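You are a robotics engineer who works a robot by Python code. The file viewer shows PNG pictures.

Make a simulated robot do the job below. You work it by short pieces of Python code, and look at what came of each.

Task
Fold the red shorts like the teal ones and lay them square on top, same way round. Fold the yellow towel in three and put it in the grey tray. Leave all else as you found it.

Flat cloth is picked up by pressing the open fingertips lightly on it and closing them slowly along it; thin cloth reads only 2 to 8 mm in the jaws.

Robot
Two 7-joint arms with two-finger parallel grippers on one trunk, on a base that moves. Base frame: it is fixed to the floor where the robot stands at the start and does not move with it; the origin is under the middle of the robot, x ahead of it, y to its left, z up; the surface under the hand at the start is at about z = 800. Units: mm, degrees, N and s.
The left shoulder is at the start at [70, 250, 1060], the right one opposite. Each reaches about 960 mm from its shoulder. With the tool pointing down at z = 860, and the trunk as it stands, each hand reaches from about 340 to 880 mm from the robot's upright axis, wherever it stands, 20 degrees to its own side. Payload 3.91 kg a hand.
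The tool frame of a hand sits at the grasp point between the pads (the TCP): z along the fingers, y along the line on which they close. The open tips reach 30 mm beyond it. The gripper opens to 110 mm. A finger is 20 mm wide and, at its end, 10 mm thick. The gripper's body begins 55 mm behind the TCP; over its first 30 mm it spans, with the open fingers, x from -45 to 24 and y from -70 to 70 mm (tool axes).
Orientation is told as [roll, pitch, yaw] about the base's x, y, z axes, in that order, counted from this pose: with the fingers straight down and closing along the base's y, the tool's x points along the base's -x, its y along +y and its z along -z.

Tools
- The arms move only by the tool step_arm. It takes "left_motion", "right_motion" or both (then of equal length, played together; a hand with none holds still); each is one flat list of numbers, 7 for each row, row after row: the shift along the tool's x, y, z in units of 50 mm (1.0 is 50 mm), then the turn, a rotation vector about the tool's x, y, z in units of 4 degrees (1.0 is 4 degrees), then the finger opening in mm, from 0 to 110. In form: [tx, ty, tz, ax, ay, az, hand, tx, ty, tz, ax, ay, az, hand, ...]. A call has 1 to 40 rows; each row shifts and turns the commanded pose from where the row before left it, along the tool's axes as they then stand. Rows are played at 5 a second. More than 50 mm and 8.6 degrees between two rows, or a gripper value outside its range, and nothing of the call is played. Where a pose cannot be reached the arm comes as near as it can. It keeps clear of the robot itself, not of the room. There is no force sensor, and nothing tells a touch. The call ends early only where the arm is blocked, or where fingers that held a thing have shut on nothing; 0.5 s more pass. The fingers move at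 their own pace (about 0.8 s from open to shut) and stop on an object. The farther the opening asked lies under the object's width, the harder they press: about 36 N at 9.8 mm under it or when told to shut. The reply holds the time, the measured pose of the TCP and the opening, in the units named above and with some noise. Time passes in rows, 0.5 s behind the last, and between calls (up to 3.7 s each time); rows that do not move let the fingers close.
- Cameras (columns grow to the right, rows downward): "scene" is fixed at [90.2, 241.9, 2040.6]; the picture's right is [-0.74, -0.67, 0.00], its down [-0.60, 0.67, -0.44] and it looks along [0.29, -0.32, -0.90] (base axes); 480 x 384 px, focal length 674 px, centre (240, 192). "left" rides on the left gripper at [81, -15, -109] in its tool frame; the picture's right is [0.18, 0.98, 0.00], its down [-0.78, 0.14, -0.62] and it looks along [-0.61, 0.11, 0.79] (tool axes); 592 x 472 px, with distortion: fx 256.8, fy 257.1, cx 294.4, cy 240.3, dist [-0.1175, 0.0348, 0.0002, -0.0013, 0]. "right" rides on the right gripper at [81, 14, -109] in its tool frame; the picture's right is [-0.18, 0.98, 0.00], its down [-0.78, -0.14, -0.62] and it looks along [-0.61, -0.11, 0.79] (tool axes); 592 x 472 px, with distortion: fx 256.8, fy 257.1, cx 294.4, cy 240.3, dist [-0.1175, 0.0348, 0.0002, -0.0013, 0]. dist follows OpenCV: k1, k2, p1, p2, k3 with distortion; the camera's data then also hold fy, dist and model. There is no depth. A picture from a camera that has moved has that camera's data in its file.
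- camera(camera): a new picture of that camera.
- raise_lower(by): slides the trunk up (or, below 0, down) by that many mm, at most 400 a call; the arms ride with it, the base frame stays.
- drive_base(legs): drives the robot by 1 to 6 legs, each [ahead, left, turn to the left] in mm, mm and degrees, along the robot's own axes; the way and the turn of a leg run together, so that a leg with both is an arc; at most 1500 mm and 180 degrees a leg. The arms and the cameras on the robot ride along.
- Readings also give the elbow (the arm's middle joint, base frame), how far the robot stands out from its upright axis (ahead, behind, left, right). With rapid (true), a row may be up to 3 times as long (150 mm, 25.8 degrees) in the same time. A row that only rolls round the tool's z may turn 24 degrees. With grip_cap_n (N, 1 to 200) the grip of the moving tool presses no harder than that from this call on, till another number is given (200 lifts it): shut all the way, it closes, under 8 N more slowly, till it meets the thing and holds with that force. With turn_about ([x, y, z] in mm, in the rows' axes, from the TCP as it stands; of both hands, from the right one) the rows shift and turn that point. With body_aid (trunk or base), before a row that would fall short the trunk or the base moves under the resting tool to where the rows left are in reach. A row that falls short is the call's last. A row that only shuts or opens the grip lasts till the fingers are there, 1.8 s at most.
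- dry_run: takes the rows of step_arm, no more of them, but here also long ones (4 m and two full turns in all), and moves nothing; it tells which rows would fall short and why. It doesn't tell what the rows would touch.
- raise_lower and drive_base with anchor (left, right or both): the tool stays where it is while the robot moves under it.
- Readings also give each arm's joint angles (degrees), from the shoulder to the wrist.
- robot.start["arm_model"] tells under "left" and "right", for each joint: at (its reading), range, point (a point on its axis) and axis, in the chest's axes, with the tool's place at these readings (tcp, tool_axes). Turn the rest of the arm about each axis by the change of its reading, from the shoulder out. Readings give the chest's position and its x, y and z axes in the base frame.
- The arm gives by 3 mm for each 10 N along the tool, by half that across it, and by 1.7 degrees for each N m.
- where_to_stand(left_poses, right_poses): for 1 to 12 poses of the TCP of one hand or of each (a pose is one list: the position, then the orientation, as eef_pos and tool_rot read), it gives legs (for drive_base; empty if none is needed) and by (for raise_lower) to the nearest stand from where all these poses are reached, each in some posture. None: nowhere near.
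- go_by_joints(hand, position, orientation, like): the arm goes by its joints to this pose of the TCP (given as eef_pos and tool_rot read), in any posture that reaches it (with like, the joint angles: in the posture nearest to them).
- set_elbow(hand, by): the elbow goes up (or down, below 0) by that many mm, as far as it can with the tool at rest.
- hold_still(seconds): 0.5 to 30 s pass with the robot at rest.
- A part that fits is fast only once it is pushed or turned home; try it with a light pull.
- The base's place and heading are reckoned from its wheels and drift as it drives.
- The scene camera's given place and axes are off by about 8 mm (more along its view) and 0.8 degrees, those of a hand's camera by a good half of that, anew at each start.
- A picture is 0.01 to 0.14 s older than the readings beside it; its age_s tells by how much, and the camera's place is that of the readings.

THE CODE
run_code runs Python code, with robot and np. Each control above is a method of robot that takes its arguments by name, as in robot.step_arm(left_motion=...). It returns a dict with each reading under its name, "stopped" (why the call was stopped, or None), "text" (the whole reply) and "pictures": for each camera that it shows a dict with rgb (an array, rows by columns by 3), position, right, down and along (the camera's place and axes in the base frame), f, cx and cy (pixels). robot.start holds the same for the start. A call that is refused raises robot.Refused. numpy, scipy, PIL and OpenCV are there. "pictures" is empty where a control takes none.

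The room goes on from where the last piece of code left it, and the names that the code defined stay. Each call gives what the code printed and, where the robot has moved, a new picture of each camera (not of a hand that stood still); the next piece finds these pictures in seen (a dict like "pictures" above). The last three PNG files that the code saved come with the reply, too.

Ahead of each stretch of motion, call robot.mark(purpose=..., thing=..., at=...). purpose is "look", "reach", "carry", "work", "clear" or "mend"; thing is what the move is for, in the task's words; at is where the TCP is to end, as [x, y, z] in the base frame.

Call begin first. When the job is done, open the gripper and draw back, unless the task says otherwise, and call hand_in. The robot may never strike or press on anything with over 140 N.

Request:
begin()

```text
The code runs in /workdir/runs/start0.
clock: 0.0
left_eef_pos: [662.5, 83.5, 1057.3]
left_tool_rot: [0.2, 0.3, 0.2]
left_opening: 110.0
left_joint angles: [111.7, 20.1, -96.5, 73.7, 109.3, -96.9, 53.8]
left_elbow: [426.0, 368.9, 1199.7]
right_eef_pos: [388.3, -370.5, 1040.6]
right_tool_rot: [-0.1, 0.3, 0.2]
right_opening: 110.0
right_joint angles: [150.9, 75.4, -125.8, 127.3, -64.9, 100.8, -130.5]
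right_elbow: [137.0, -633.0, 1155.9]
trunk travel left (down, up): [-495.0, 445.0]
robot x, y, heading: [-0.1, 1.5, 0.0]
stands out: [720.0, 290.0, 440.0, 710.0]
chest position: [3.8, -1.4, 1059.6]
chest axes: [[1.0, 0.0, -0.0035], [0.0, 1.0, 0.0012], [0.0035, -0.0012, 1.0]]
at 0 s; pictures: scene, right, left
```

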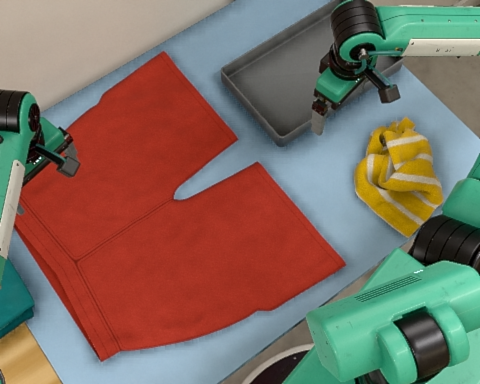

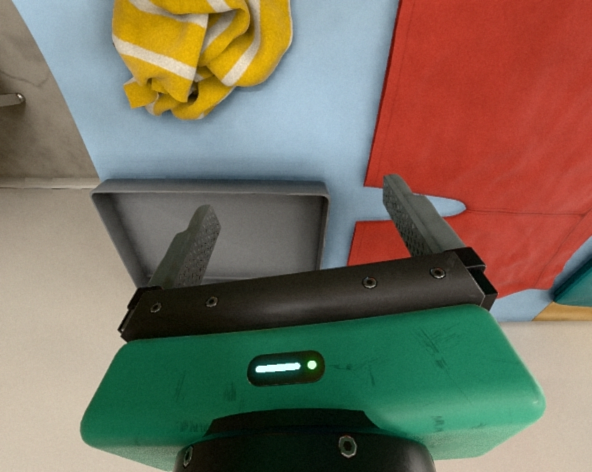

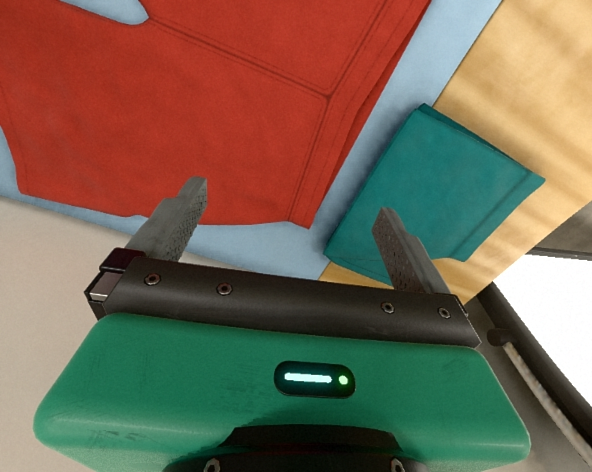

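```python
import cv2, json
from PIL import Image
print(robot.start.keys())
P=robot.start['pictures']
for k,v in P.items():
    print(k,{a:(b if a!='rgb' else b.shape) for a,b in v.items()})
print(robot.start['arm_model'])
def proj(pic,X):
    X=np.asarray(X,float)
    d=X-np.array(pic['position'])
    x=d@np.array(pic['right']);y=d@np.array(pic['down']);z=d@np.array(pic['along'])
    xn=x/z;yn=y/z
    if pic.get('dist') is not None:
        k1,k2,p1,p2,k3=pic['dist']
        r2=xn*xn+yn*yn
        rad=1+k1*r2+k2*r2**2+k3*r2**3
        xd=xn*rad+2*p1*xn*yn+p2*(r2+2*xn*xn)
        yd=yn*rad+p1*(r2+2*yn*yn)+2*p2*xn*yn
        bad=(z<=0)|(r2>3.2)
    else:
        xd,yd=xn,yn;bad=z<=0
    u=pic['f']*xd+pic['cx'];v=pic.get('fy',pic['f'])*yd+pic['cy']
    u=np.where(bad,-1e4,u);v=np.where(bad,-1e4,v)
    return np.stack([u,v],-1)
def ray(pic,u,v):
    K=np.array([[pic['f'],0,pic['cx']],[0,pic.get('fy',pic['f']),pic['cy']],[0,0,1.]])
    D=np.array(pic['dist'],float) if pic.get('dist') is not None else np.zeros(5)
    p=cv2.undistortPointsIter(np.array([[[u,v]]],float),K,D,None,None,(3,100,1e-9))[0,0]
    d=p[0]*np.array(pic['right'])+p[1]*np.array(pic['down'])+np.array(pic['along'])
    return np.array(pic['position'],float),d/np.linalg.norm(d)
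def hit(pic,u,v,z=800):
    o,d=ray(pic,u,v);return o+d*(z-o[2])/d[2]
def top(pic,z=800,xr=(200,1000),yr=(-700,600),s=1.0,grid=True,step=100):
    # image: up = +x, left = +y
    W=int((yr[1]-yr[0])*s);H=int((xr[1]-xr[0])*s)
    yy=yr[1]-np.arange(W)/s;xx=xr[1]-np.arange(H)/s
    X=np.stack([np.repeat(xx[:,None],W,1),np.repeat(yy[None],H,0),np.full((H,W),z)],-1)
    uv=proj(pic,X).astype(np.float32)
    im=cv2.remap(np.ascontiguousarray(pic['rgb']),uv[...,0],uv[...,1],cv2.INTER_CUBIC)
    if grid:
        ov=im.copy()
        for x in range(int(np.ceil(xr[0]/step)*step),int(xr[1])+1,step):
            r=int((xr[1]-x)*s);cv2.line(ov,(0,r),(W,r),(255,255,255),1)
        for y in range(int(np.ceil(yr[0]/step)*step),int(yr[1])+1,step):
            c=int((yr[1]-y)*s);cv2.line(ov,(c,0),(c,H),(255,255,255),1)
        im=cv2.addWeighted(im,0.7,ov,0.3,0)
        for x in range(int(np.ceil(xr[0]/step)*step),int(xr[1])+1,step):
            r=int((xr[1]-x)*s);cv2.putText(im,str(x),(2,r-2),0,0.4,(255,255,255),1)
        for y in range(int(np.ceil(yr[0]/step)*step),int(yr[1])+1,step):
            c=int((yr[1]-y)*s);cv2.putText(im,str(y),(c+2,H-4),0,0.4,(255,255,255),1)
    return im
def save(im,n): Image.fromarray(im).save(n)
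save(top(P['scene']),'t_scene.png');save(top(P['left']),'t_left.png');save(top(P['right']),'t_right.png')
```

```text
dict_keys(['stopped', 'text', 'clock', 'left_eef_pos', 'left_tool_rot', 'left_opening', 'left_joint angles', 'left_elbow', 'right_eef_pos', 'right_tool_rot', 'right_opening', 'right_joint angles', 'right_elbow', 'trunk travel left (down, up)', 'robot x, y, heading', 'stands out', 'chest position', 'chest axes', 'pictures', 'arm_model'])
scene {'position': array([  90.2,  241.9, 2040.6]), 'right': array([-0.7415, -0.6709,  0.    ]), 'down': array([-0.6037,  0.6672, -0.4363]), 'along': array([ 0.2927, -0.3235, -0.8998]), 'f': 673.9, 'cx': 240.0, 'cy': 192.0, 'age_s': 0.031, 'rgb': (384, 480, 3)}
right {'position': array([ 308.7, -356.2, 1150. ]), 'right': array([1.760e-01, 9.844e-01, 1.000e-04]), 'down': array([ 0.779 , -0.1393,  0.6114]), 'along': array([ 0.6019, -0.1075, -0.7913]), 'f': 256.8, 'cx': 294.4, 'cy': 240.3, 'fy': 257.1, 'dist': array([-0.1175,  0.0348,  0.0002, -0.0013,  0.    ]), 'model': 'radial', 'age_s': 0.03, 'rgb': (472, 592, 3)}
left {'position': array([ 583. ,   68.3, 1166.5]), 'right': array([-0.1807,  0.9835,  0.0057]), 'down': array([0.7784, 0.1396, 0.612 ]), 'along': array([ 0.6012,  0.1151, -0.7908]), 'f': 256.8, 'cx': 294.4, 'cy': 240.3, 'fy': 257.1, 'dist': array([-0.1175,  0.0348,  0.0002, -0.0013,  0.    ]), 'model': 'radial', 'age_s': 0.027, 'rgb': (472, 592, 3)}
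{'left': {'at': [111.73, 20.05, -96.47, 73.67, 109.27, -96.91, 53.82], 'range': [[-66.0, 170.0], [-23.0, 147.0], [-147.0, 147.0], [2.0, 144.0], [-164.0, 164.0], [-115.0, 115.0], [-172.0, 172.0]], 'point': [[66.3, 175.7, 0.3], [66.3, 251.3, 0.3], [170.9, 292.5, 42.3], [422.0, 370.0, 140.9], [506.4, 287.2, 161.8], [654.6, 86.1, 192.4], [654.7, 86.1, 137.4]], 'axis': [[0.0, -1.0, 0.0012], [-0.3734, 0.0011, 0.9276], [-0.8714, -0.3433, -0.3504], [0.3352, 0.1048, -0.9363], [-0.5887, 0.7992, -0.1213], [-0.805, -0.5933, -0.0021], [-0.0022, -0.0004, 1.0]], 'slides': [False, False, False, False, False, False, False], 'tcp': [655.0, 86.2, 2.4], 'tool_axes': [[-1.0, -0.0037, -0.0022], [-0.0037, 1.0, 0.0004], [0.0022, 0.0004, -1.0]]}, 'right': {'at': [150.89, 75.44, -125.84, 127.34, -64.89, 100.82, -130.54], 'range': [[-66.0, 170.0], [-23.0, 147.0], [-147.0, 147.0], [2.0, 144.0], [-164.0, 164.0], [-115.0, 115.0], [-172.0, 172.0]], 'point': [[66.3, -173.1, 0.8], [66.3, -248.7, 0.9], [80.9, -364.8, 27.4], [132.7, -631.7, 97.4], [220.7, -555.9, 128.0], [380.6, -367.3, 174.9], [380.7, -367.5, 119.9]], 'axis': [[0.0, -1.0, 0.0012], [0.8754, -0.0006, -0.4834], [0.1215, -0.9676, 0.2212], [-0.4358, 0.1483, 0.8878], [0.6354, 0.7493, 0.1867], [-0.7622, 0.6474, -0.0042], [0.0026, -0.0035, -1.0]], 'slides': [False, False, False, False, False, False, False], 'tcp': [381.1, -368.0, -15.1], 'tool_axes': [[-1.0, -0.0034, -0.0026], [-0.0033, 1.0, -0.0035], [0.0026, -0.0035, -1.0]]}}
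at 0 s; pictures: t_scene.png, t_left.png, t_right.png
```

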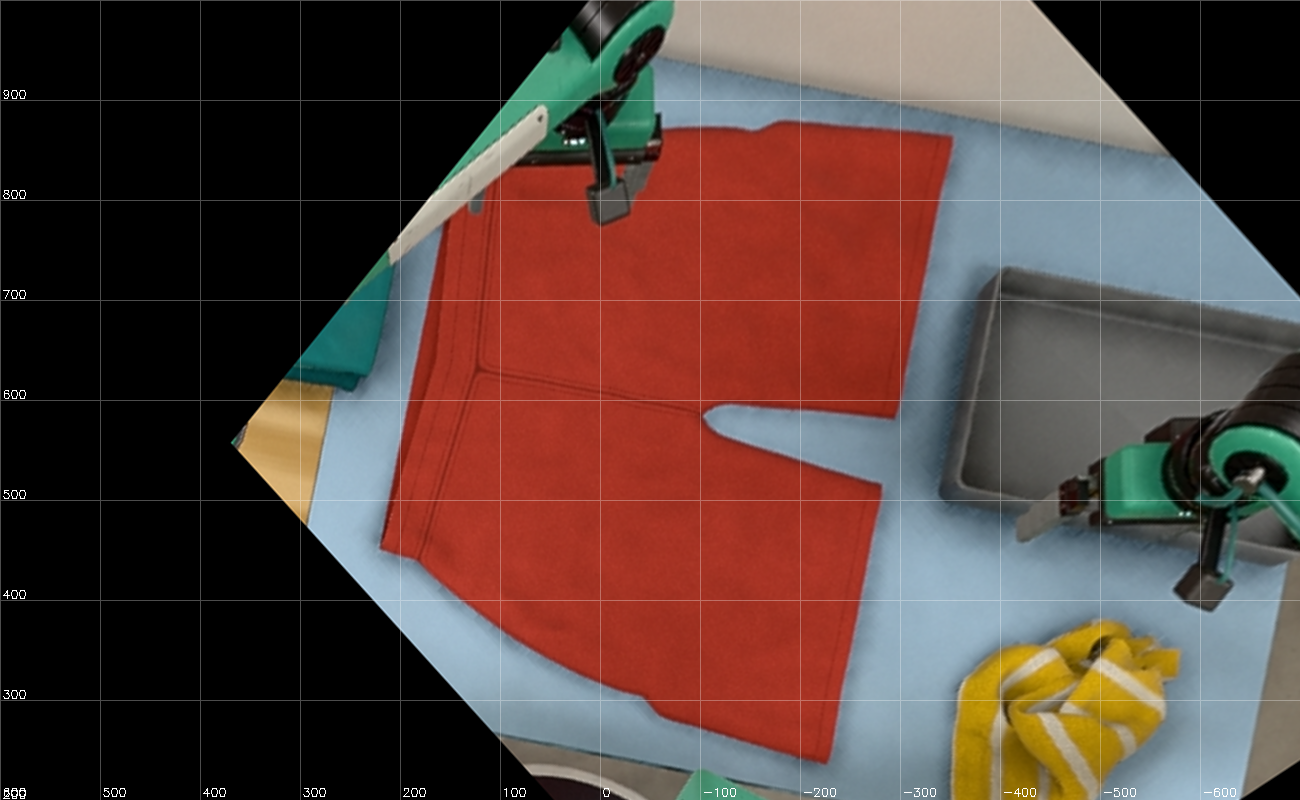

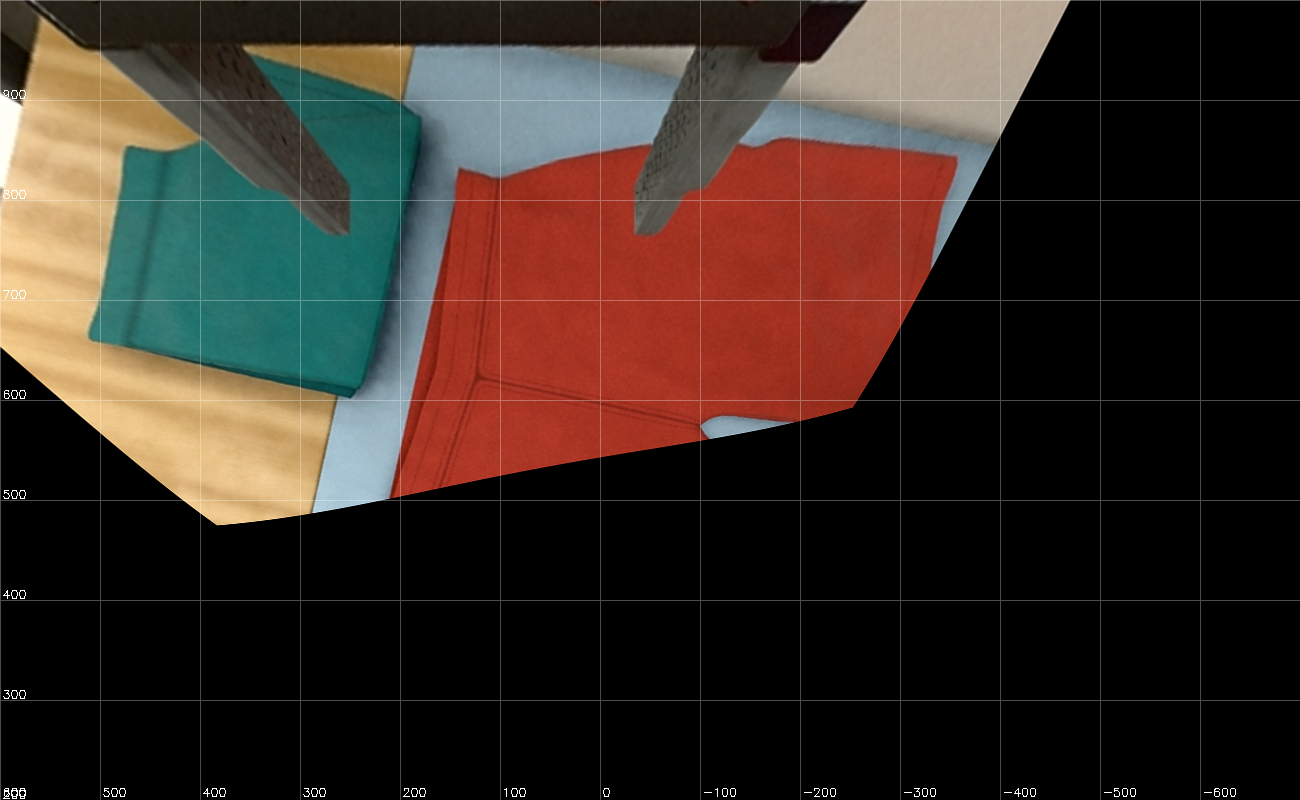

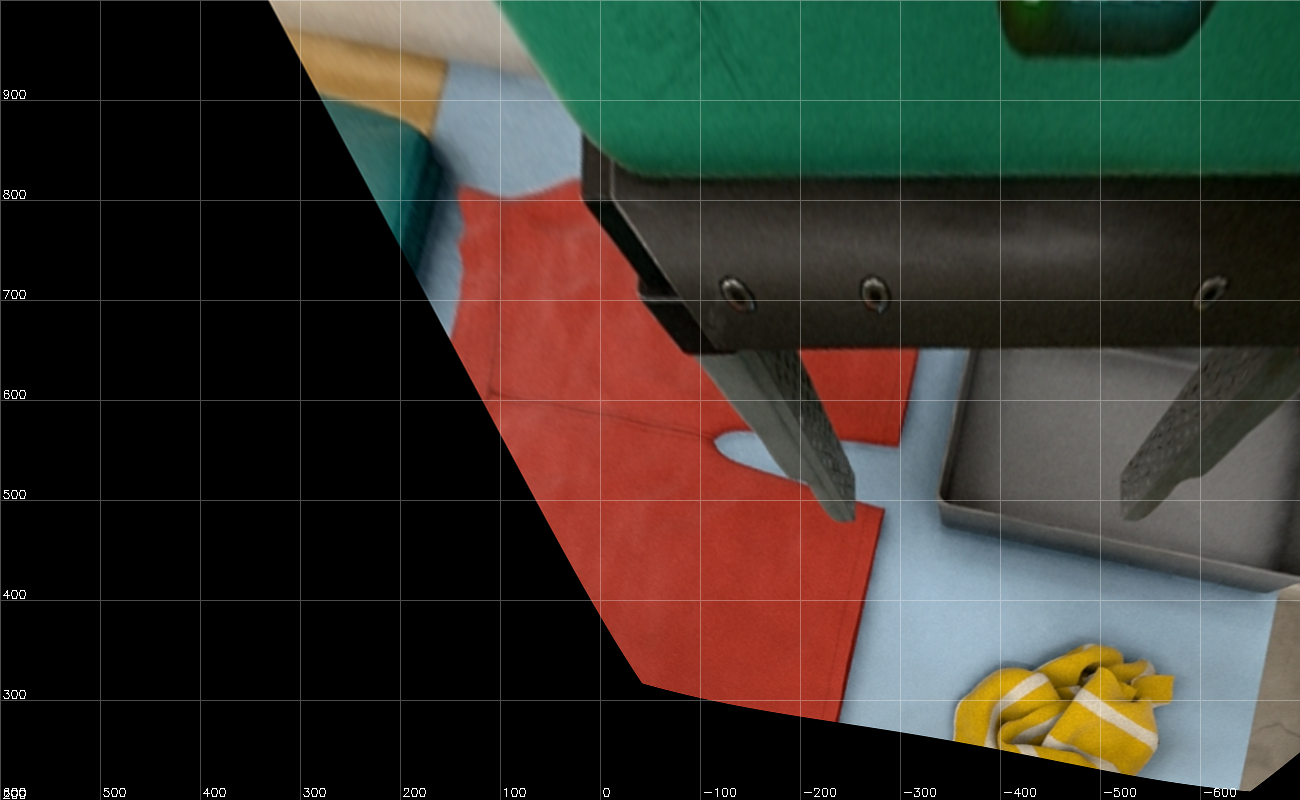

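```python
def crop(pic,x0,y0,x1,y1,s=4,g=1.0):
    im=pic['rgb'][y0:y1,x0:x1]
    im=cv2.resize(im,None,fx=s,fy=s,interpolation=cv2.INTER_CUBIC)
    if g!=1: im=(255*(im/255.)**g).astype(np.uint8)
    return im
save(crop(P['left'],300,80,570,310,5,0.7),'a.png')
save(crop(P['scene'],0,0,480,384,3),'b.png')
save(crop(P['right'],60,0,350,300,4),'c.png')
```

```text
at 0 s; pictures: a.png, b.png, c.png
```

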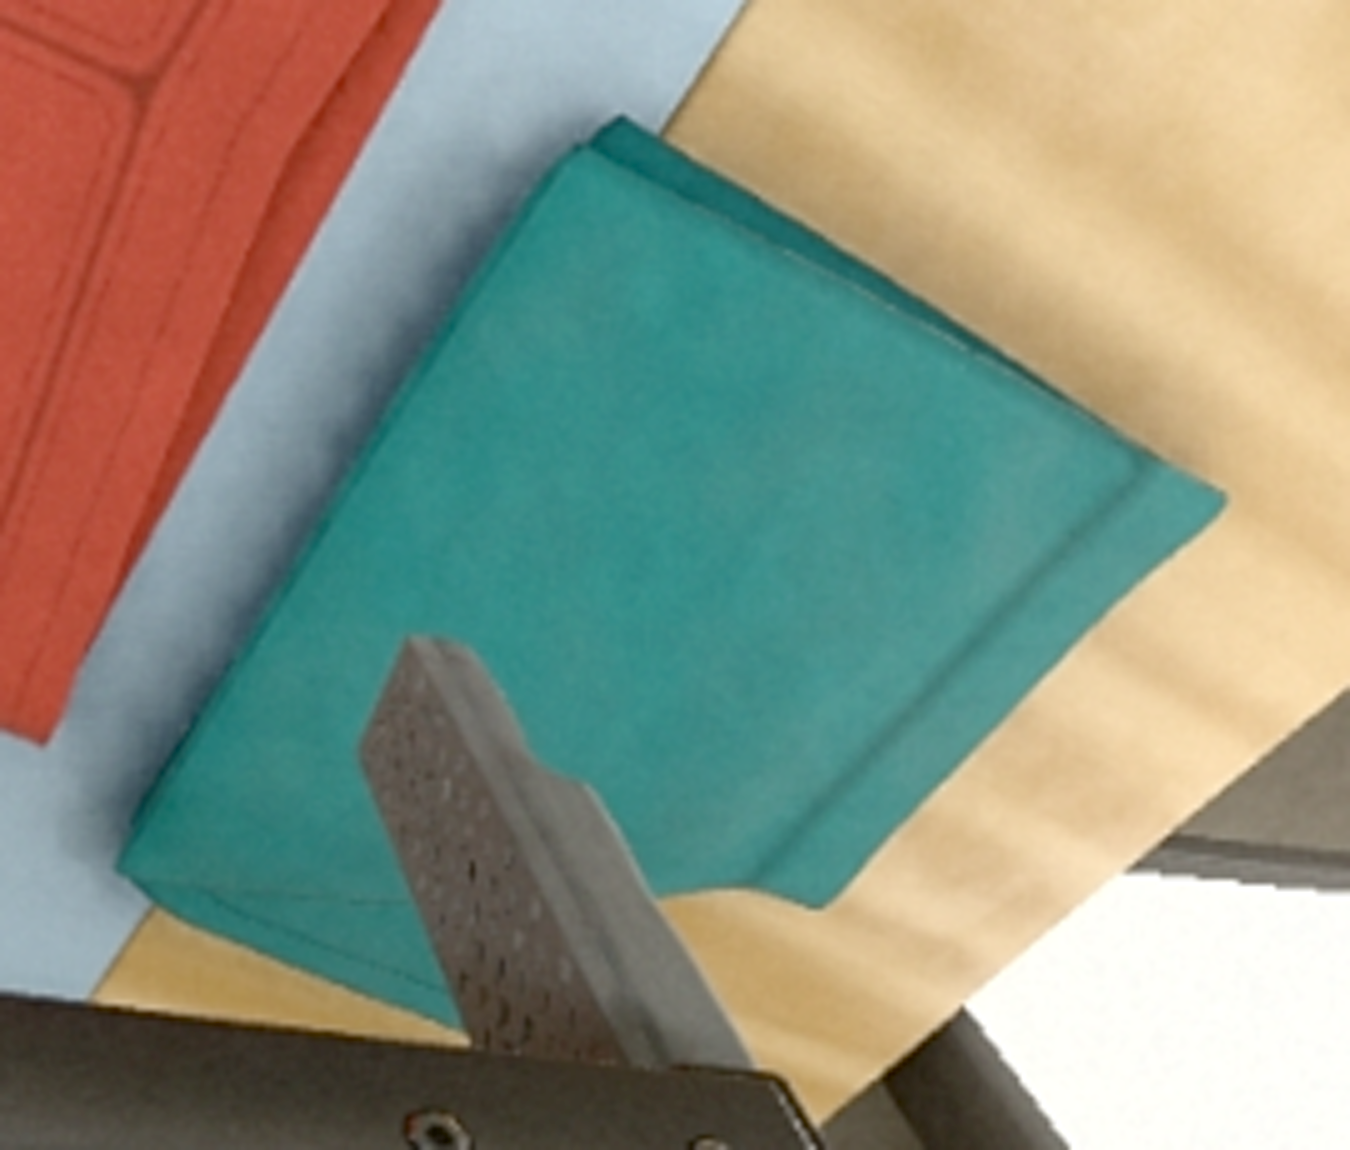

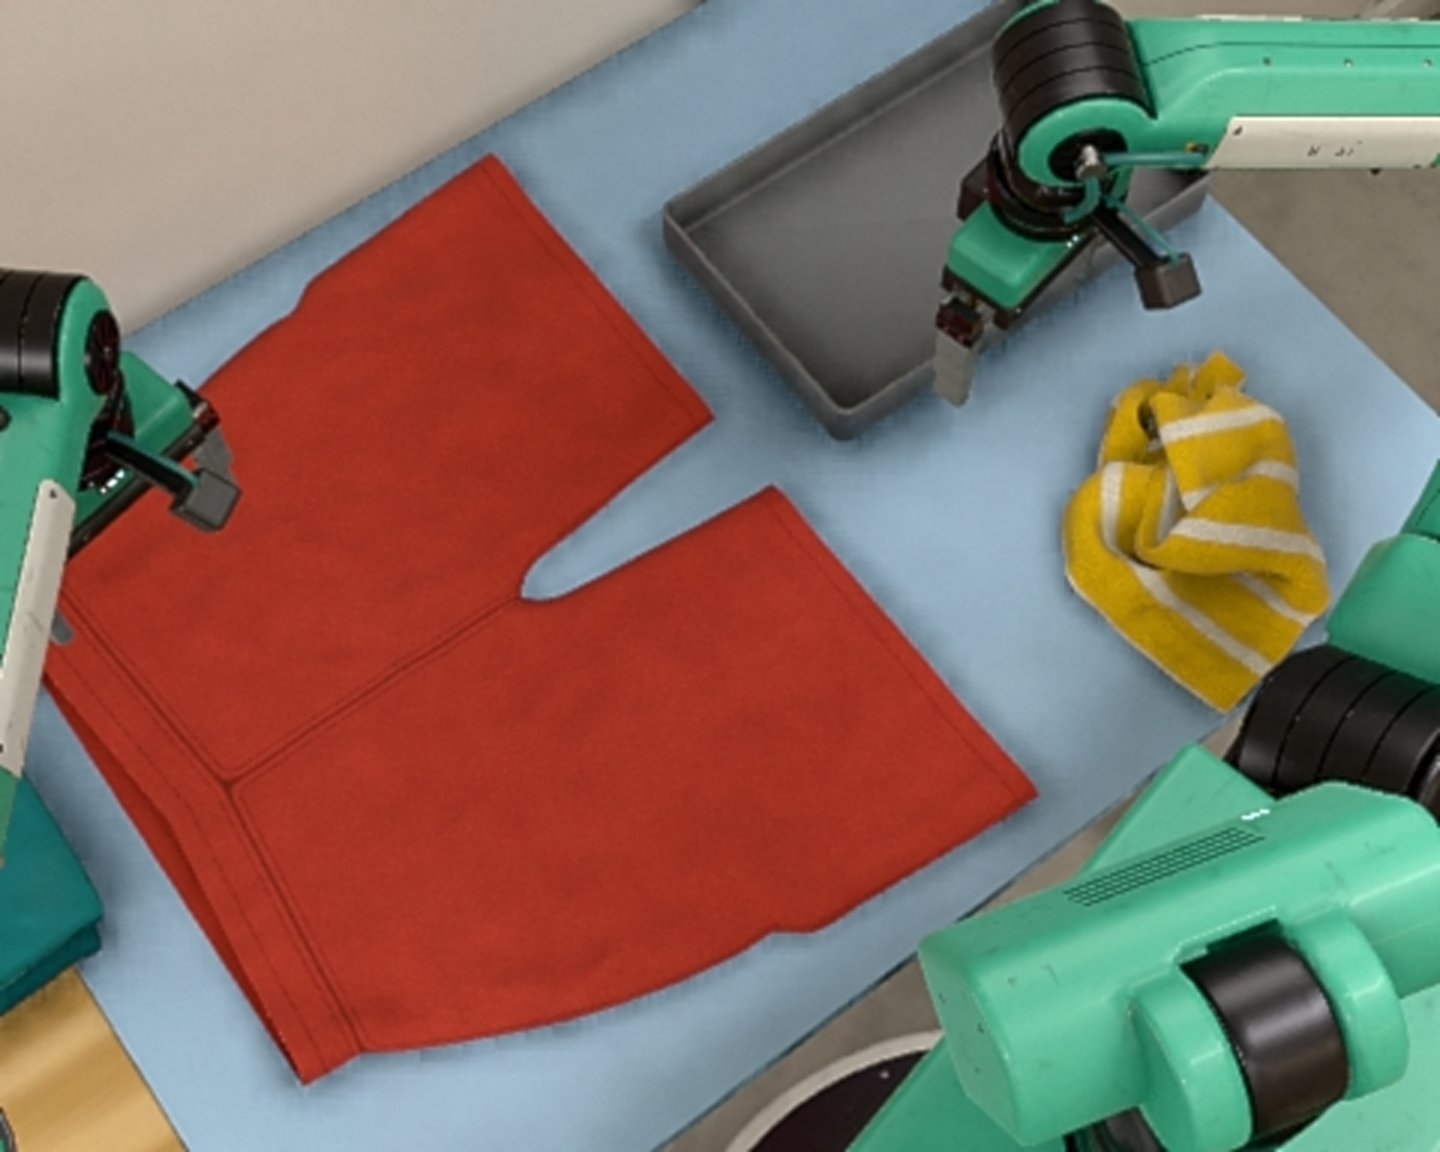

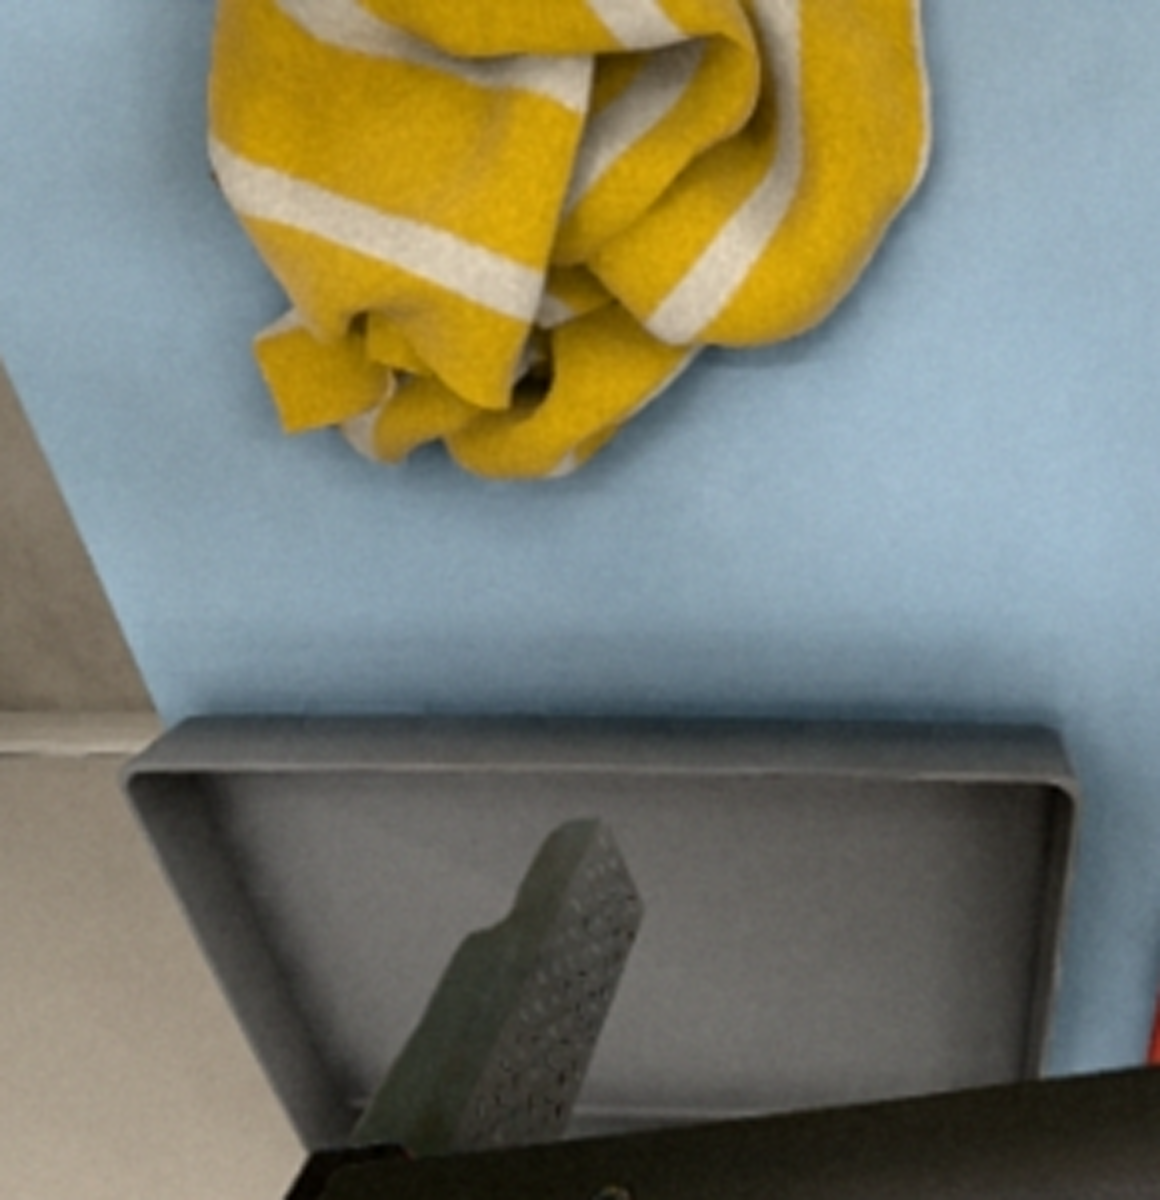

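```python
from scipy.spatial.transform import Rotation as Rot, Slerp
from scipy.optimize import least_squares
R0=np.diag([-1.,1,-1])
def RM(rpy): return Rot.from_euler('xyz',rpy,degrees=True).as_matrix()@R0
def RPY(R): return Rot.from_matrix(R@R0).as_euler('xyz',degrees=True)
np.set_printoptions(precision=1,suppress=True,linewidth=160)
# floor / wall line in right picture
for uv in [(2,178),(50,178),(92,178),(2,188),(50,188),(88,188)]:
    print(uv,hit(P['right'],*uv,z=0),hit(P['right'],*uv,z=80))
# table far edge
for uv in [(45,110),(140,52),(230,2)]: print('scene far edge',hit(P['scene'],*uv))
for uv in [(2,197),(100,224),(270,270),(310,279)]: print('left far edge',hit(P['left'],*uv))
for uv in [(220,383),(300,320),(380,262)]: print('scene near edge',hit(P['scene'],*uv))
save(crop(P['right'],0,60,200,260,5),'a.png')
save(crop(P['left'],0,100,330,310,4),'b.png')
save(crop(P['right'],340,140,592,340,5),'c.png')
```

```text
(2, 178) [  515.2 -1930.      0. ] [  500.8 -1820.5    80. ]
(50, 178) [  564.3 -1676.      0. ] [  546.5 -1584.2    80. ]
(92, 178) [  611.6 -1448.8     0. ] [  590.6 -1372.8    80. ]
(2, 188) [  562.5 -1981.9     0. ] [  544.9 -1868.8    80. ]
(50, 188) [  613.  -1719.4     0. ] [  591.8 -1624.6    80. ]
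(88, 188) [  656.5 -1507.1     0. ] [  632.3 -1427.     80. ]
scene far edge [941.1 -66.6 800. ]
scene far edge [ 900. -314.  800.]
scene far edge [ 847.1 -559.3  800. ]
left far edge [ 857.4 -392.6  800. ]
left far edge [ 886.9 -231.8  800. ]
left far edge [943.4  87.4 800. ]
left far edge [954.6 171.3 800. ]
scene near edge [264.3 103.1 800. ]
scene near edge [231.6 -81.9 800. ]
scene near edge [ 189.9 -274.7  800. ]
at 0 s; pictures: a.png, b.png, c.png
```

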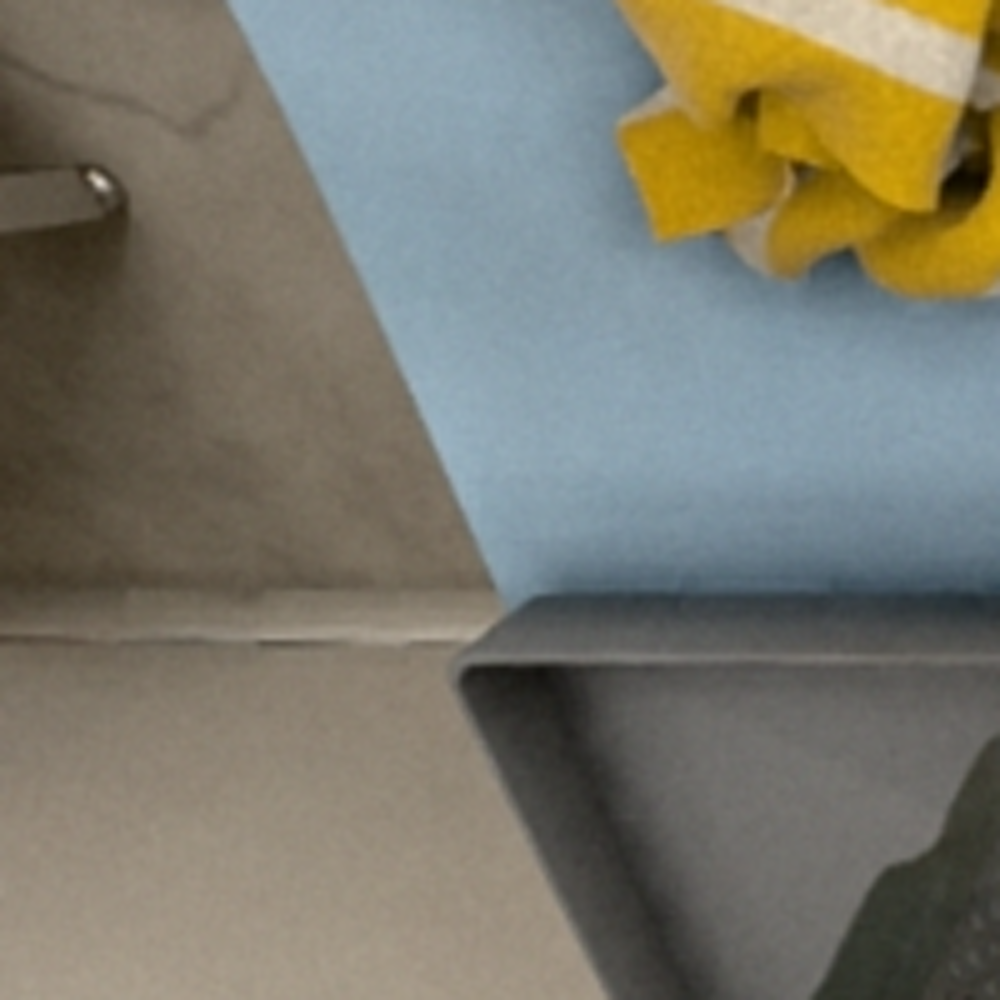

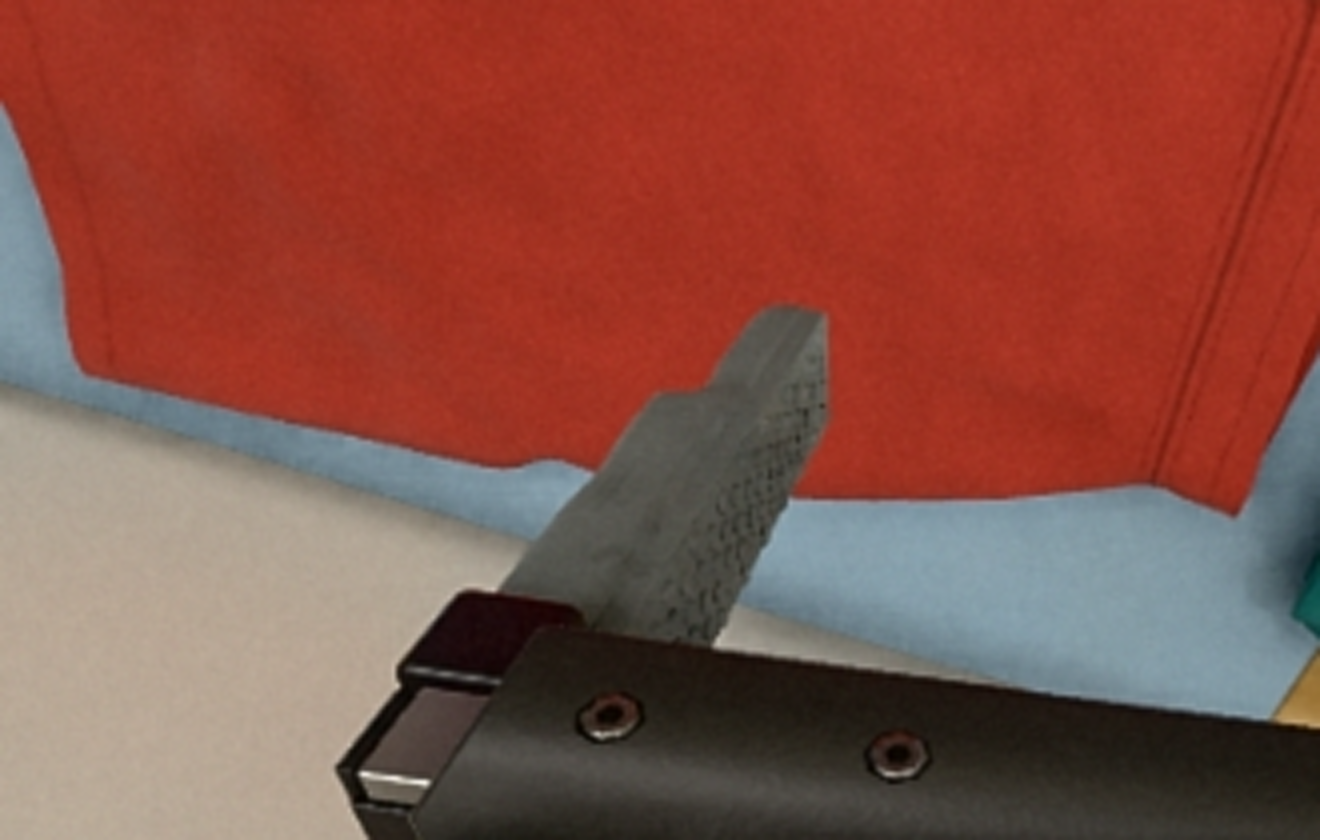

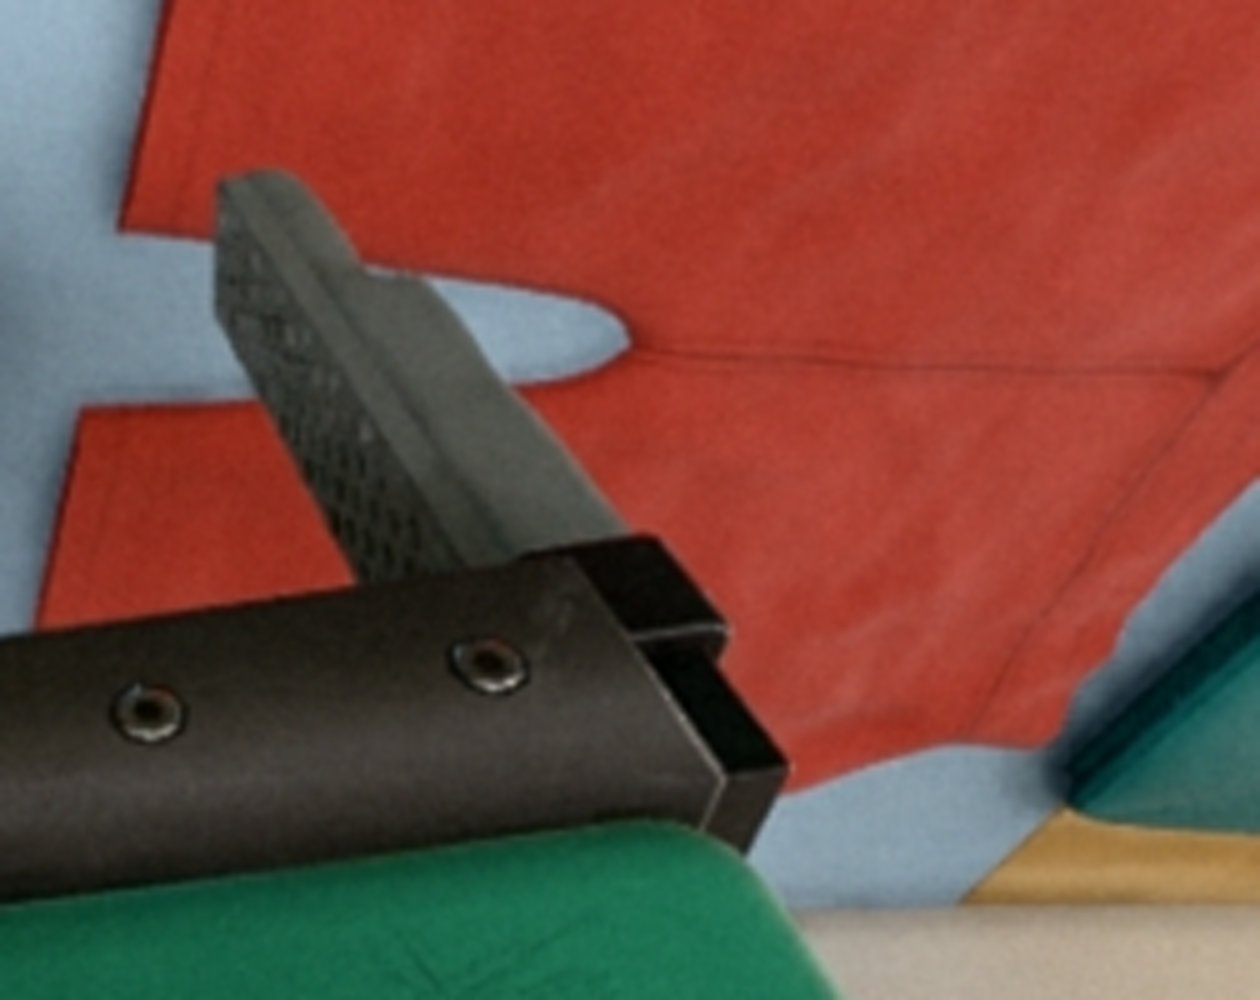

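```python
# --- small bundle adjustment
VIEWS={'s0':('scene',P['scene']),'l0':('left',P['left']),'r0':('right',P['right'])}
OBS={
'hem_ni':{'r0':(363.6,185.6),'s0':(257.3,161.3)},
'hem_fi':{'r0':(355.6,221.2),'s0':(237.7,138.7)},
'crotch':{'r0':(466.0,208.6),'s0':(173,198.3),'l0':(148,19)},
'junc':{'r0':(583.2,214.6),'s0':(76.3,261.3),'l0':(329.2,96.6)},
'wb_far':{'r0':(532.6,288.0),'l0':(288.6,220.6)},
'matfar':{'r0':(532,320.2),'l0':(317.6,279.6)},
'hem_fo':{'l0':(19.1,192.6),'s0':(163.7,50.7)},
'notch_f':{'l0':(125.9,216.4),'s0':(102.3,95.7)},
'waist_f':{'l0':(309.1,228.9)},
'waist_n':{'s0':(101.7,361.3)},
'hem_no':{'s0':(345.7,265.3)},
}
DZ={'matfar':-4}
def corr(pic,c):
    A=np.stack([pic['right'],pic['down'],pic['along']],1)
    A2=A@Rot.from_rotvec(np.radians(c[3:])).as_matrix()
    q=dict(pic);q['position']=np.array(pic['position'])+A@c[:3];q['right'],q['down'],q['along']=A2.T
    return q
CAMS=['scene','left','right']
SIG={'scene':np.array([5,5,10,.5,.5,.5]),'left':np.array([3,3,4,.3,.3,.3]),'right':np.array([3,3,4,.3,.3,.3])}
def BA(zs=10,z0=803):
    names=list(OBS)
    x0=[np.zeros(18),[z0]]
    for n in names:
        v=list(OBS[n])[0];x0.append(hit(VIEWS[v][1],*OBS[n][v],z=z0))
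    x0=np.concatenate(x0)
    def res(x,pr=False):
        C={c:x[6*i:6*i+6] for i,c in enumerate(CAMS)}
        r=[C[c]/SIG[c] for c in CAMS]+[[(x[18]-z0)/zs]]
        pics={v:corr(p,C[c]) for v,(c,p) in VIEWS.items()}
        for i,n in enumerate(names):
            X=x[19+3*i:22+3*i]
            if DZ.get(n,0) is not None: r.append([(X[2]-x[18]-DZ.get(n,0))/1.5])
            e=[]
            for v,uv in OBS[n].items():
                d=proj(pics[v],X)-uv;r.append(d/0.8);e.append((v,np.round(d,1).tolist()))
            if pr: print(n,X,'uv',toUV(X),e)
        return np.concatenate(r)
    s=least_squares(res,x0,loss='soft_l1',f_scale=2)
    res(s.x,True)
    cov=np.linalg.inv(s.jac.T@s.jac)
    print('z',s.x[18],np.sqrt(cov[18,18]))
    C={c:s.x[6*i:6*i+6] for i,c in enumerate(CAMS)}
    print({k:np.round(v,2).tolist() for k,v in C.items()})
    return C,{n:s.x[19+3*i:22+3*i] for i,n in enumerate(names)}
TH=np.radians(-11.3)
V=np.array([np.cos(TH),np.sin(TH),0]);U=np.array([-np.sin(TH),np.cos(TH),0]);Z=np.array([0,0,1.])
def toUV(X): return np.array([np.dot(X,U),np.dot(X,V)])
def W(u,v,z): return u*U+v*V+z*Z
CC,PT=BA()
def TR(tilt=0,yaw=0,side=0):
    # tilt>0: fingers point away from robot (+v); side>0: fingers point to +u; yaw about own vertical first
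    return Rot.from_rotvec(Z*TH).as_matrix()@Rot.from_euler('zyx',[yaw,-tilt,side],degrees=True).as_matrix()@R0
def pose(p,R): return [*map(float,p),*map(float,RPY(R))]
print(TR(20)[:,2],TR(0,0,20)[:,2])
Lp=[pose(W(280,402,830),TR(0)),pose(W(280,585,1030),TR(0)),pose(W(280,770,850),TR(5))]
Rp=[pose(W(-160,275,830),TR(0)),pose(W(-160,585,1130),TR(0)),pose(W(-160,875,850),TR(22))]
print(robot.where_to_stand(left_poses=Lp,right_poses=Rp))
```

```text
hem_ni [ 498.6 -280.6  795.3] uv [-177.5  543.9] [('r0', [-0.2, -0.5]), ('s0', [-0.5, -0.3])]
hem_fi [ 563.9 -294.8  794.9] uv [-178.6  610.7] [('r0', [0.0, 0.2]), ('s0', [0.2, 0.1])]
crotch [ 573.  -102.8  793.1] uv [ 11.5 582. ] [('r0', [0.3, 1.0]), ('s0', [-0.2, -0.3]), ('l0', [0.0, -0.5])]
junc [619.6 123.2 795.2] uv [242.2 583.4] [('r0', [0.0, 0.2]), ('s0', [-0.5, 0.7]), ('l0', [-0.6, -0.2])]
wb_far [817.7 106.8 796.6] uv [265. 781.] [('r0', [-2.4, 0.6]), ('l0', [1.6, -0.7])]
matfar [963.7 185.  789.8] uv [370.2 908.7] [('r0', [3.0, -1.6]), ('l0', [-2.7, 1.3])]
hem_fo [ 841.4 -359.3  795.7] uv [-187.5  895.5] [('l0', [0.6, 0.3]), ('s0', [1.4, -0.2])]
notch_f [ 860.7 -180.   795. ] uv [ -7.9 879.3] [('l0', [-0.0, 0.1]), ('s0', [0.1, 0.1])]
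waist_f [831.4 142.9 795. ] uv [303.1 787.3] [('l0', [-0.0, -0.0])]
waist_n [442.  223.4 795. ] uv [305.7 389.7] [('s0', [-0.0, -0.0])]
hem_no [ 217.5 -219.8  795. ] uv [-172.9  256.4] [('s0', [-0.0, 0.0])]
z 794.984017459016 4.586980198630591
{'scene': [-0.15, 1.72, -7.76, -0.45, 0.48, 0.84], 'left': [-0.75, -3.1, -0.45, 0.06, 0.15, 0.08], 'right': [0.96, 3.69, 0.18, -0.16, 0.19, -0.01]}
[ 0.3 -0.1 -0.9] [ 0.1  0.3 -0.9]
{'stopped': None, 'text': 'legs: [[225.0, 0.0, 0.0], [0.0, 0.0, -15.0]]\nby: 300.0', 'legs': [[225.0, 0.0, 0.0], [0.0, 0.0, -15.0]], 'by': 300.0, 'pictures': {}}
at 0 s; pictures: scene
```

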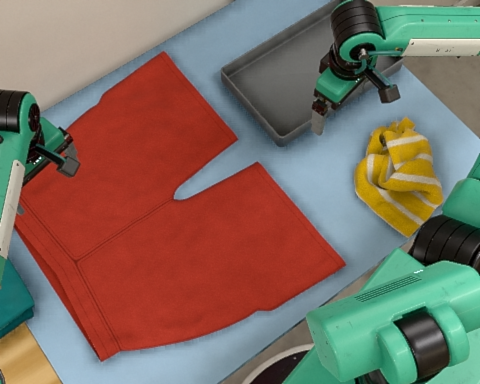

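```python
AM=robot.start['arm_model']
def FK(h,q,full=False):
    m=AM[h];R=np.eye(3);t=np.zeros(3);pts=[];axs=[]
    for i in range(7):
        a=np.array(m['axis'][i]);a=a/np.linalg.norm(a);p=np.array(m['point'][i])
        pts.append(R@p+t);axs.append(R@a)
        Ri=Rot.from_rotvec(a*np.radians(q[i]-m['at'][i])).as_matrix()
        t=R@(p-Ri@p)+t;R=R@Ri
    p=R@np.array(m['tcp'])+t;Rt=R@np.array(m['tool_axes']).T
    return (p,Rt,np.array(pts),np.array(axs)) if full else (p,Rt)
def IK(h,p,R,q0,chest=(3.8,-1.4,1059.6),head=0,w=0.02):
    Rc=Rot.from_euler('z',head,degrees=True).as_matrix()
    pc=Rc.T@(np.array(p)-np.array(chest));Rr=Rc.T@R
    lo,hi=np.array(AM[h]['range']).T
    def f(q):
        a,b=FK(h,q)
        return np.concatenate([a-pc,np.degrees(Rot.from_matrix(b@Rr.T).as_rotvec())*3,w*(q-q0)])
    q0=np.clip(q0,lo+2.01,hi-2.01)
    s=least_squares(f,q0,bounds=(lo+2,hi-2))
    e=f(s.x);el=Rc@FK(h,s.x,True)[2][3]+chest
    return s.x,np.linalg.norm(e[:3]),np.linalg.norm(e[3:6])/3,el
for by in (0,100,150,200,250,300):
    print('by',by)
    for h,L in (('left',Lp),('right',Rp)):
        q=np.array(AM[h]['at'])
        for ps in L:
            q,ep,er,el=IK(h,ps[:3],RM(ps[3:]),q,chest=(3.8,-1.4,1059.6+by))
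            print('  ',h,q,round(ep,1),round(er,1),el)
for ps in Lp: print('L',robot.where_to_stand(left_poses=[ps])['text'])
for ps in Rp: print('R',robot.where_to_stand(right_poses=[ps])['text'])
```

```text
by 0
   left [  98.3   49.7 -106.8  126.2   88.3  -78.5   64.6] 0.0 0.0 [ 341.4  542.5 1094.1]
   left [109.2  32.4 -95.1  86.7 106.  -96.3  43.1] 0.0 0.0 [ 399.3  447.5 1173.7]
   left [  91.8   10.  -100.7   41.6   97.3  -80.    19.9] 0.0 0.0 [ 467.3  299.9 1070.2]
   right [ 103.8   48.1 -118.6  142.   -79.6   75.8  -81.2] 50.9 18.7 [ 344.2 -536.2 1119.3]
   right [ 126.3   48.1 -100.6   97.3  -63.7  103.4 -118.6] 0.0 0.0 [ 298.9 -534.5 1225.3]
   right [  97.    31.9 -111.7   58.8  -89.6   60.7 -139.3] 0.0 0.0 [ 417.7 -445.6 1097.4]
by 100
   left [  88.3   47.4 -112.2  122.3   76.1  -71.1   66.1] 0.0 0.0 [ 354.3  531.7 1144.5]
   left [101.2  33.9 -97.6  91.   99.4 -88.7  45. ] 0.0 0.0 [ 406.8  456.8 1225. ]
   left [  83.6    7.7 -100.8   36.6   94.1  -73.4   17.9] 0.0 0.0 [ 466.4  284.4 1113.2]
   right [  77.8   51.4 -115.1  142.  -110.7   77.5  -75. ] 34.2 11.6 [ 326.4 -551.4 1097.8]
   right [ 107.1   52.4  -88.2  105.4  -75.4  101.9 -114. ] 0.0 0.0 [ 317.8 -555.  1238.6]
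   right [  83.2   31.1 -100.2   54.6 -101.3   58.2 -139.2] 0.0 0.0 [ 420.1 -439.8 1116.9]
by 150
   left [  83.2   45.7 -114.2  118.8   70.9  -67.5   66.6] 0.0 0.0 [ 359.5  523.6 1167.9]
   left [ 97.1  34.1 -98.9  91.6  95.8 -85.1  45.5] 0.0 0.0 [ 410.1  457.8 1249.8]
   left [  79.2    5.  -100.4   30.5   92.9  -70.3   15. ] 0.0 0.0 [ 462.8  265.4 1132.5]
   right [  70.7   51.9 -119.2  142.  -127.8   75.1  -70.8] 19.5 5.6 [ 313.2 -554.3 1116.6]
   right [ 101.4   53.7  -88.1  108.1  -79.9   98.5 -113.5] 0.0 0.0 [ 317.7 -560.6 1262.2]
   right [  78.5   29.1  -99.    50.4 -102.9   54.7 -140.3] 0.0 0.0 [ 421.7 -427.3 1137. ]
by 200
   left [  78.2   43.8 -115.7  114.3   66.3  -63.9   66.8] 0.0 0.0 [ 363.4  513.6 1190.2]
   left [  92.8   33.9 -100.2   91.4   92.3  -81.5   45.8] 0.0 0.0 [ 412.9  456.5 1274.1]
   left [ 74.3  -0.3 -99.2  18.8  92.6 -67.5   8.8] 0.1 0.0 [ 454.6  228.1 1149.9]
   right [  69.1   50.1 -128.1  141.  -143.    71.2  -63.5] 0.0 0.0 [ 317.2 -547.  1154.5]
   right [  99.5   54.5  -93.2  109.7  -83.1   92.5 -113.4] 0.0 0.0 [ 315.4 -564.  1301.8]
   right [  75.1   25.9 -101.5   44.3 -100.8   49.7 -142.1] 0.0 0.0 [ 425.4 -407.4 1163.4]
by 250
   left [  73.2   41.5 -116.8  109.    62.6  -60.2   66.7] 0.0 0.0 [ 365.8  501.7 1211.9]
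   left [  88.5   33.2 -101.5   90.1   88.9  -77.9   45.8] 0.0 0.0 [ 415.2  452.8 1298.1]
   left [ 69.5  -6.1 -97.9   6.1  93.  -62.5   1.9] 5.6 1.8 [ 440.2  187.5 1170. ]
   right [  63.1   48.4 -127.9  134.2 -147.4   67.8  -64.2] 0.0 0.0 [ 312.3 -539.  1175.3]
   right [  94.4   54.7  -94.3  110.4  -87.7   88.5 -113.1] 0.0 0.0 [ 316.5 -565.3 1329. ]
   right [  70.2   21.6  -99.9   35.3  -99.8   46.  -146.6] 0.0 0.0 [ 426.  -379.4 1180.1]
by 300
   left [  68.3   39.  -117.4  102.9   59.8  -56.4   66.2] 0.0 0.0 [ 366.5  487.5 1233.1]
   left [  84.3   32.2 -102.7   87.9   85.7  -74.2   45.5] 0.0 0.0 [ 416.9  446.6 1321.8]
   left [ 65.7  -5.9 -98.6   6.   92.6 -55.7   2. ] 16.0 4.9 [ 430.3  188.9 1195.7]
   right [  57.6   46.4 -127.1  126.8 -150.6   64.1  -64.8] 0.0 0.0 [ 307.  -528.8 1197.4]
   right [  89.3   54.5  -95.6  110.1  -92.3   84.4 -113. ] 0.0 0.0 [ 318.3 -564.4 1356.8]
   right [  64.8   13.7  -96.1   18.7  -95.7   42.3 -157.6] 0.1 0.0 [ 425.7 -325.7 1192.3]
L legs: []
by: 0.0
L legs: []
by: 0.0
L legs: [[150.0, 0.0, 0.0]]
by: 0.0
R legs: []
by: 200.0
R legs: []
by: 0.0
R legs: [[75.0, 0.0, 0.0]]
by: 0.0
at 0 s; pictures: scene
```

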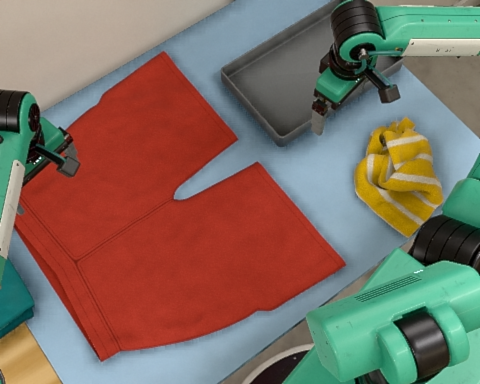

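```python
from scipy.interpolate import PchipInterpolator, CubicSpline
LAST=robot.start
def meas(h,r=None):
    r=r or LAST
    return np.array(r[h+'_eef_pos'],float),RM(r[h+'_tool_rot'])
CMD={h:[*meas(h),110.] for h in ('left','right')}
def torows(h,seq,start=None):
    p,R,_=start or CMD[h];rows=[]
    for (p2,R2,o) in seq:
        d=R.T@(np.asarray(p2)-p)/50;rv=np.degrees(Rot.from_matrix(R.T@R2).as_rotvec())/4
        rows+= [*d,*rv,float(o)];p,R=np.asarray(p2),R2
    return [float(x) for x in rows]
def ease(n,a=0.25):
    # trapezoid speed profile, n samples in (0,1]
    t=(np.arange(n)+0.5)/n
    v=np.minimum(1,np.minimum(t,1-t)/a+0.12) if a>0 else np.ones(n)
    return np.cumsum(v)/v.sum()
def path(h,wps,n,a=0.25,start=None,knots=None):
    # wps: list of (p,R,opening); smooth curve from the commanded pose through them
    S=[tuple(start or CMD[h])]+list(wps)
    Ps=np.array([s[0] for s in S],float);Rs=Rot.from_matrix(np.array([s[1] for s in S]));Os=np.array([s[2] for s in S],float)
    if knots is None:
        d=np.linalg.norm(np.diff(Ps,axis=0),axis=1)
        an=np.array([np.degrees((Rs[i].inv()*Rs[i+1]).magnitude()) for i in range(len(S)-1)])
        d=np.maximum(np.maximum(d,an*5),1e-3);k=np.r_[0,np.cumsum(d)]/d.sum()
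    else: k=np.array(knots,float)
    s=np.clip(ease(n,a),0,1);k[-1]=1
    pp=PchipInterpolator(k,Ps)(s);RR=Slerp(k,Rs)(s).as_matrix();oo=np.interp(s,k,Os)
    return [(pp[i],RR[i],oo[i]) for i in range(n)]
def chk(rows):
    a=np.array(rows).reshape(-1,7);return len(a),round(np.linalg.norm(a[:,:3],axis=1).max()*50,1),round(np.linalg.norm(a[:,3:6],axis=1).max()*4,1)
def kwrows(L,Rr):
    kw={}
    if L: kw['left_motion']=torows('left',L)
    if Rr: kw['right_motion']=torows('right',Rr)
    return kw
def dry(L=None,R=None):
    kw=kwrows(L,R);print({k:chk(v) for k,v in kw.items()});print(robot.dry_run(**kw)['text'])
def status(r=None):
    r=r or LAST
    for h in ('left','right'):
        p,R=meas(h,r);c=CMD[h]
        print(h,'uvz',np.r_[toUV(p),p[2]],'err',p-c[0],'rot err %.1f'%np.degrees(Rot.from_matrix(R@c[1].T).magnitude()),'open',r[h+'_opening'],'q',np.array(r[h+'_joint angles']),'elb',np.array(r[h+'_elbow']))
    print('t',r['clock'],'stopped',r['stopped'],'chest',r['chest position'],'base',r['robot x, y, heading'])
def go(L=None,R=None,quiet=False,**k):
    global LAST
    kw=kwrows(L,R)
    r=robot.step_arm(**kw,**k);LAST={**LAST,**r}
    if L: CMD['left']=list(L[-1])
    if R: CMD['right']=list(R[-1])
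    if r['stopped']: print('STOPPED',r['text'])
    if not quiet: status()
    return r
def hold(h,n,o=None,start=None):
    p,R,o0=start or CMD[h]
    if o is None:o=o0
    return [(p,R,o0+(o-o0)*(i+1)/n) for i in range(n)]
L=path('left',[(W(280,770,1000),TR(18),110),(W(280,775,850),TR(18),110)],20)
R=path('right',[(W(-160,585,1100),TR(0),110),(W(-160,878,850),TR(24),110)],30)
dry(L=L);dry(R=R)
# with the trunk 200 higher = targets 200 lower
L=path('left',[(W(280,770,900),TR(18),110),(W(280,775,650),TR(18),110)],20)
R=path('right',[(W(-160,585,900),TR(0),110),(W(-160,878,650),TR(24),110)],30)
dry(L=L);dry(R=R)
R=path('right',[(W(-200,330,800),TR(0),110),(W(-155,272,700),TR(0),110),(W(-155,272,625),TR(0),110)],30);dry(R=R)
```

```text
{'left_motion': (20, np.float64(24.8), np.float64(2.6))}
every row is in reach
{'right_motion': (30, np.float64(29.9), np.float64(1.5))}
every row is in reach
{'left_motion': (20, np.float64(33.0), np.float64(2.9))}
every row is in reach
{'right_motion': (30, np.float64(26.3), np.float64(1.6))}
every row is in reach
{'right_motion': (30, np.float64(22.0), np.float64(0.8))}
right hand would fall short: row 11, 12, 13, 14, 15, 16, 17, 18, 19, 20, 21, 22, 23 (row 11: joint 4 at its end (1 is at the shoulder); short by 16.0 mm and 1.0 degrees; another posture of the arm reaches the last pose; with body_aid the robot looks for a place from which the rows are in reach)
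at 0 s; pictures: scene
```

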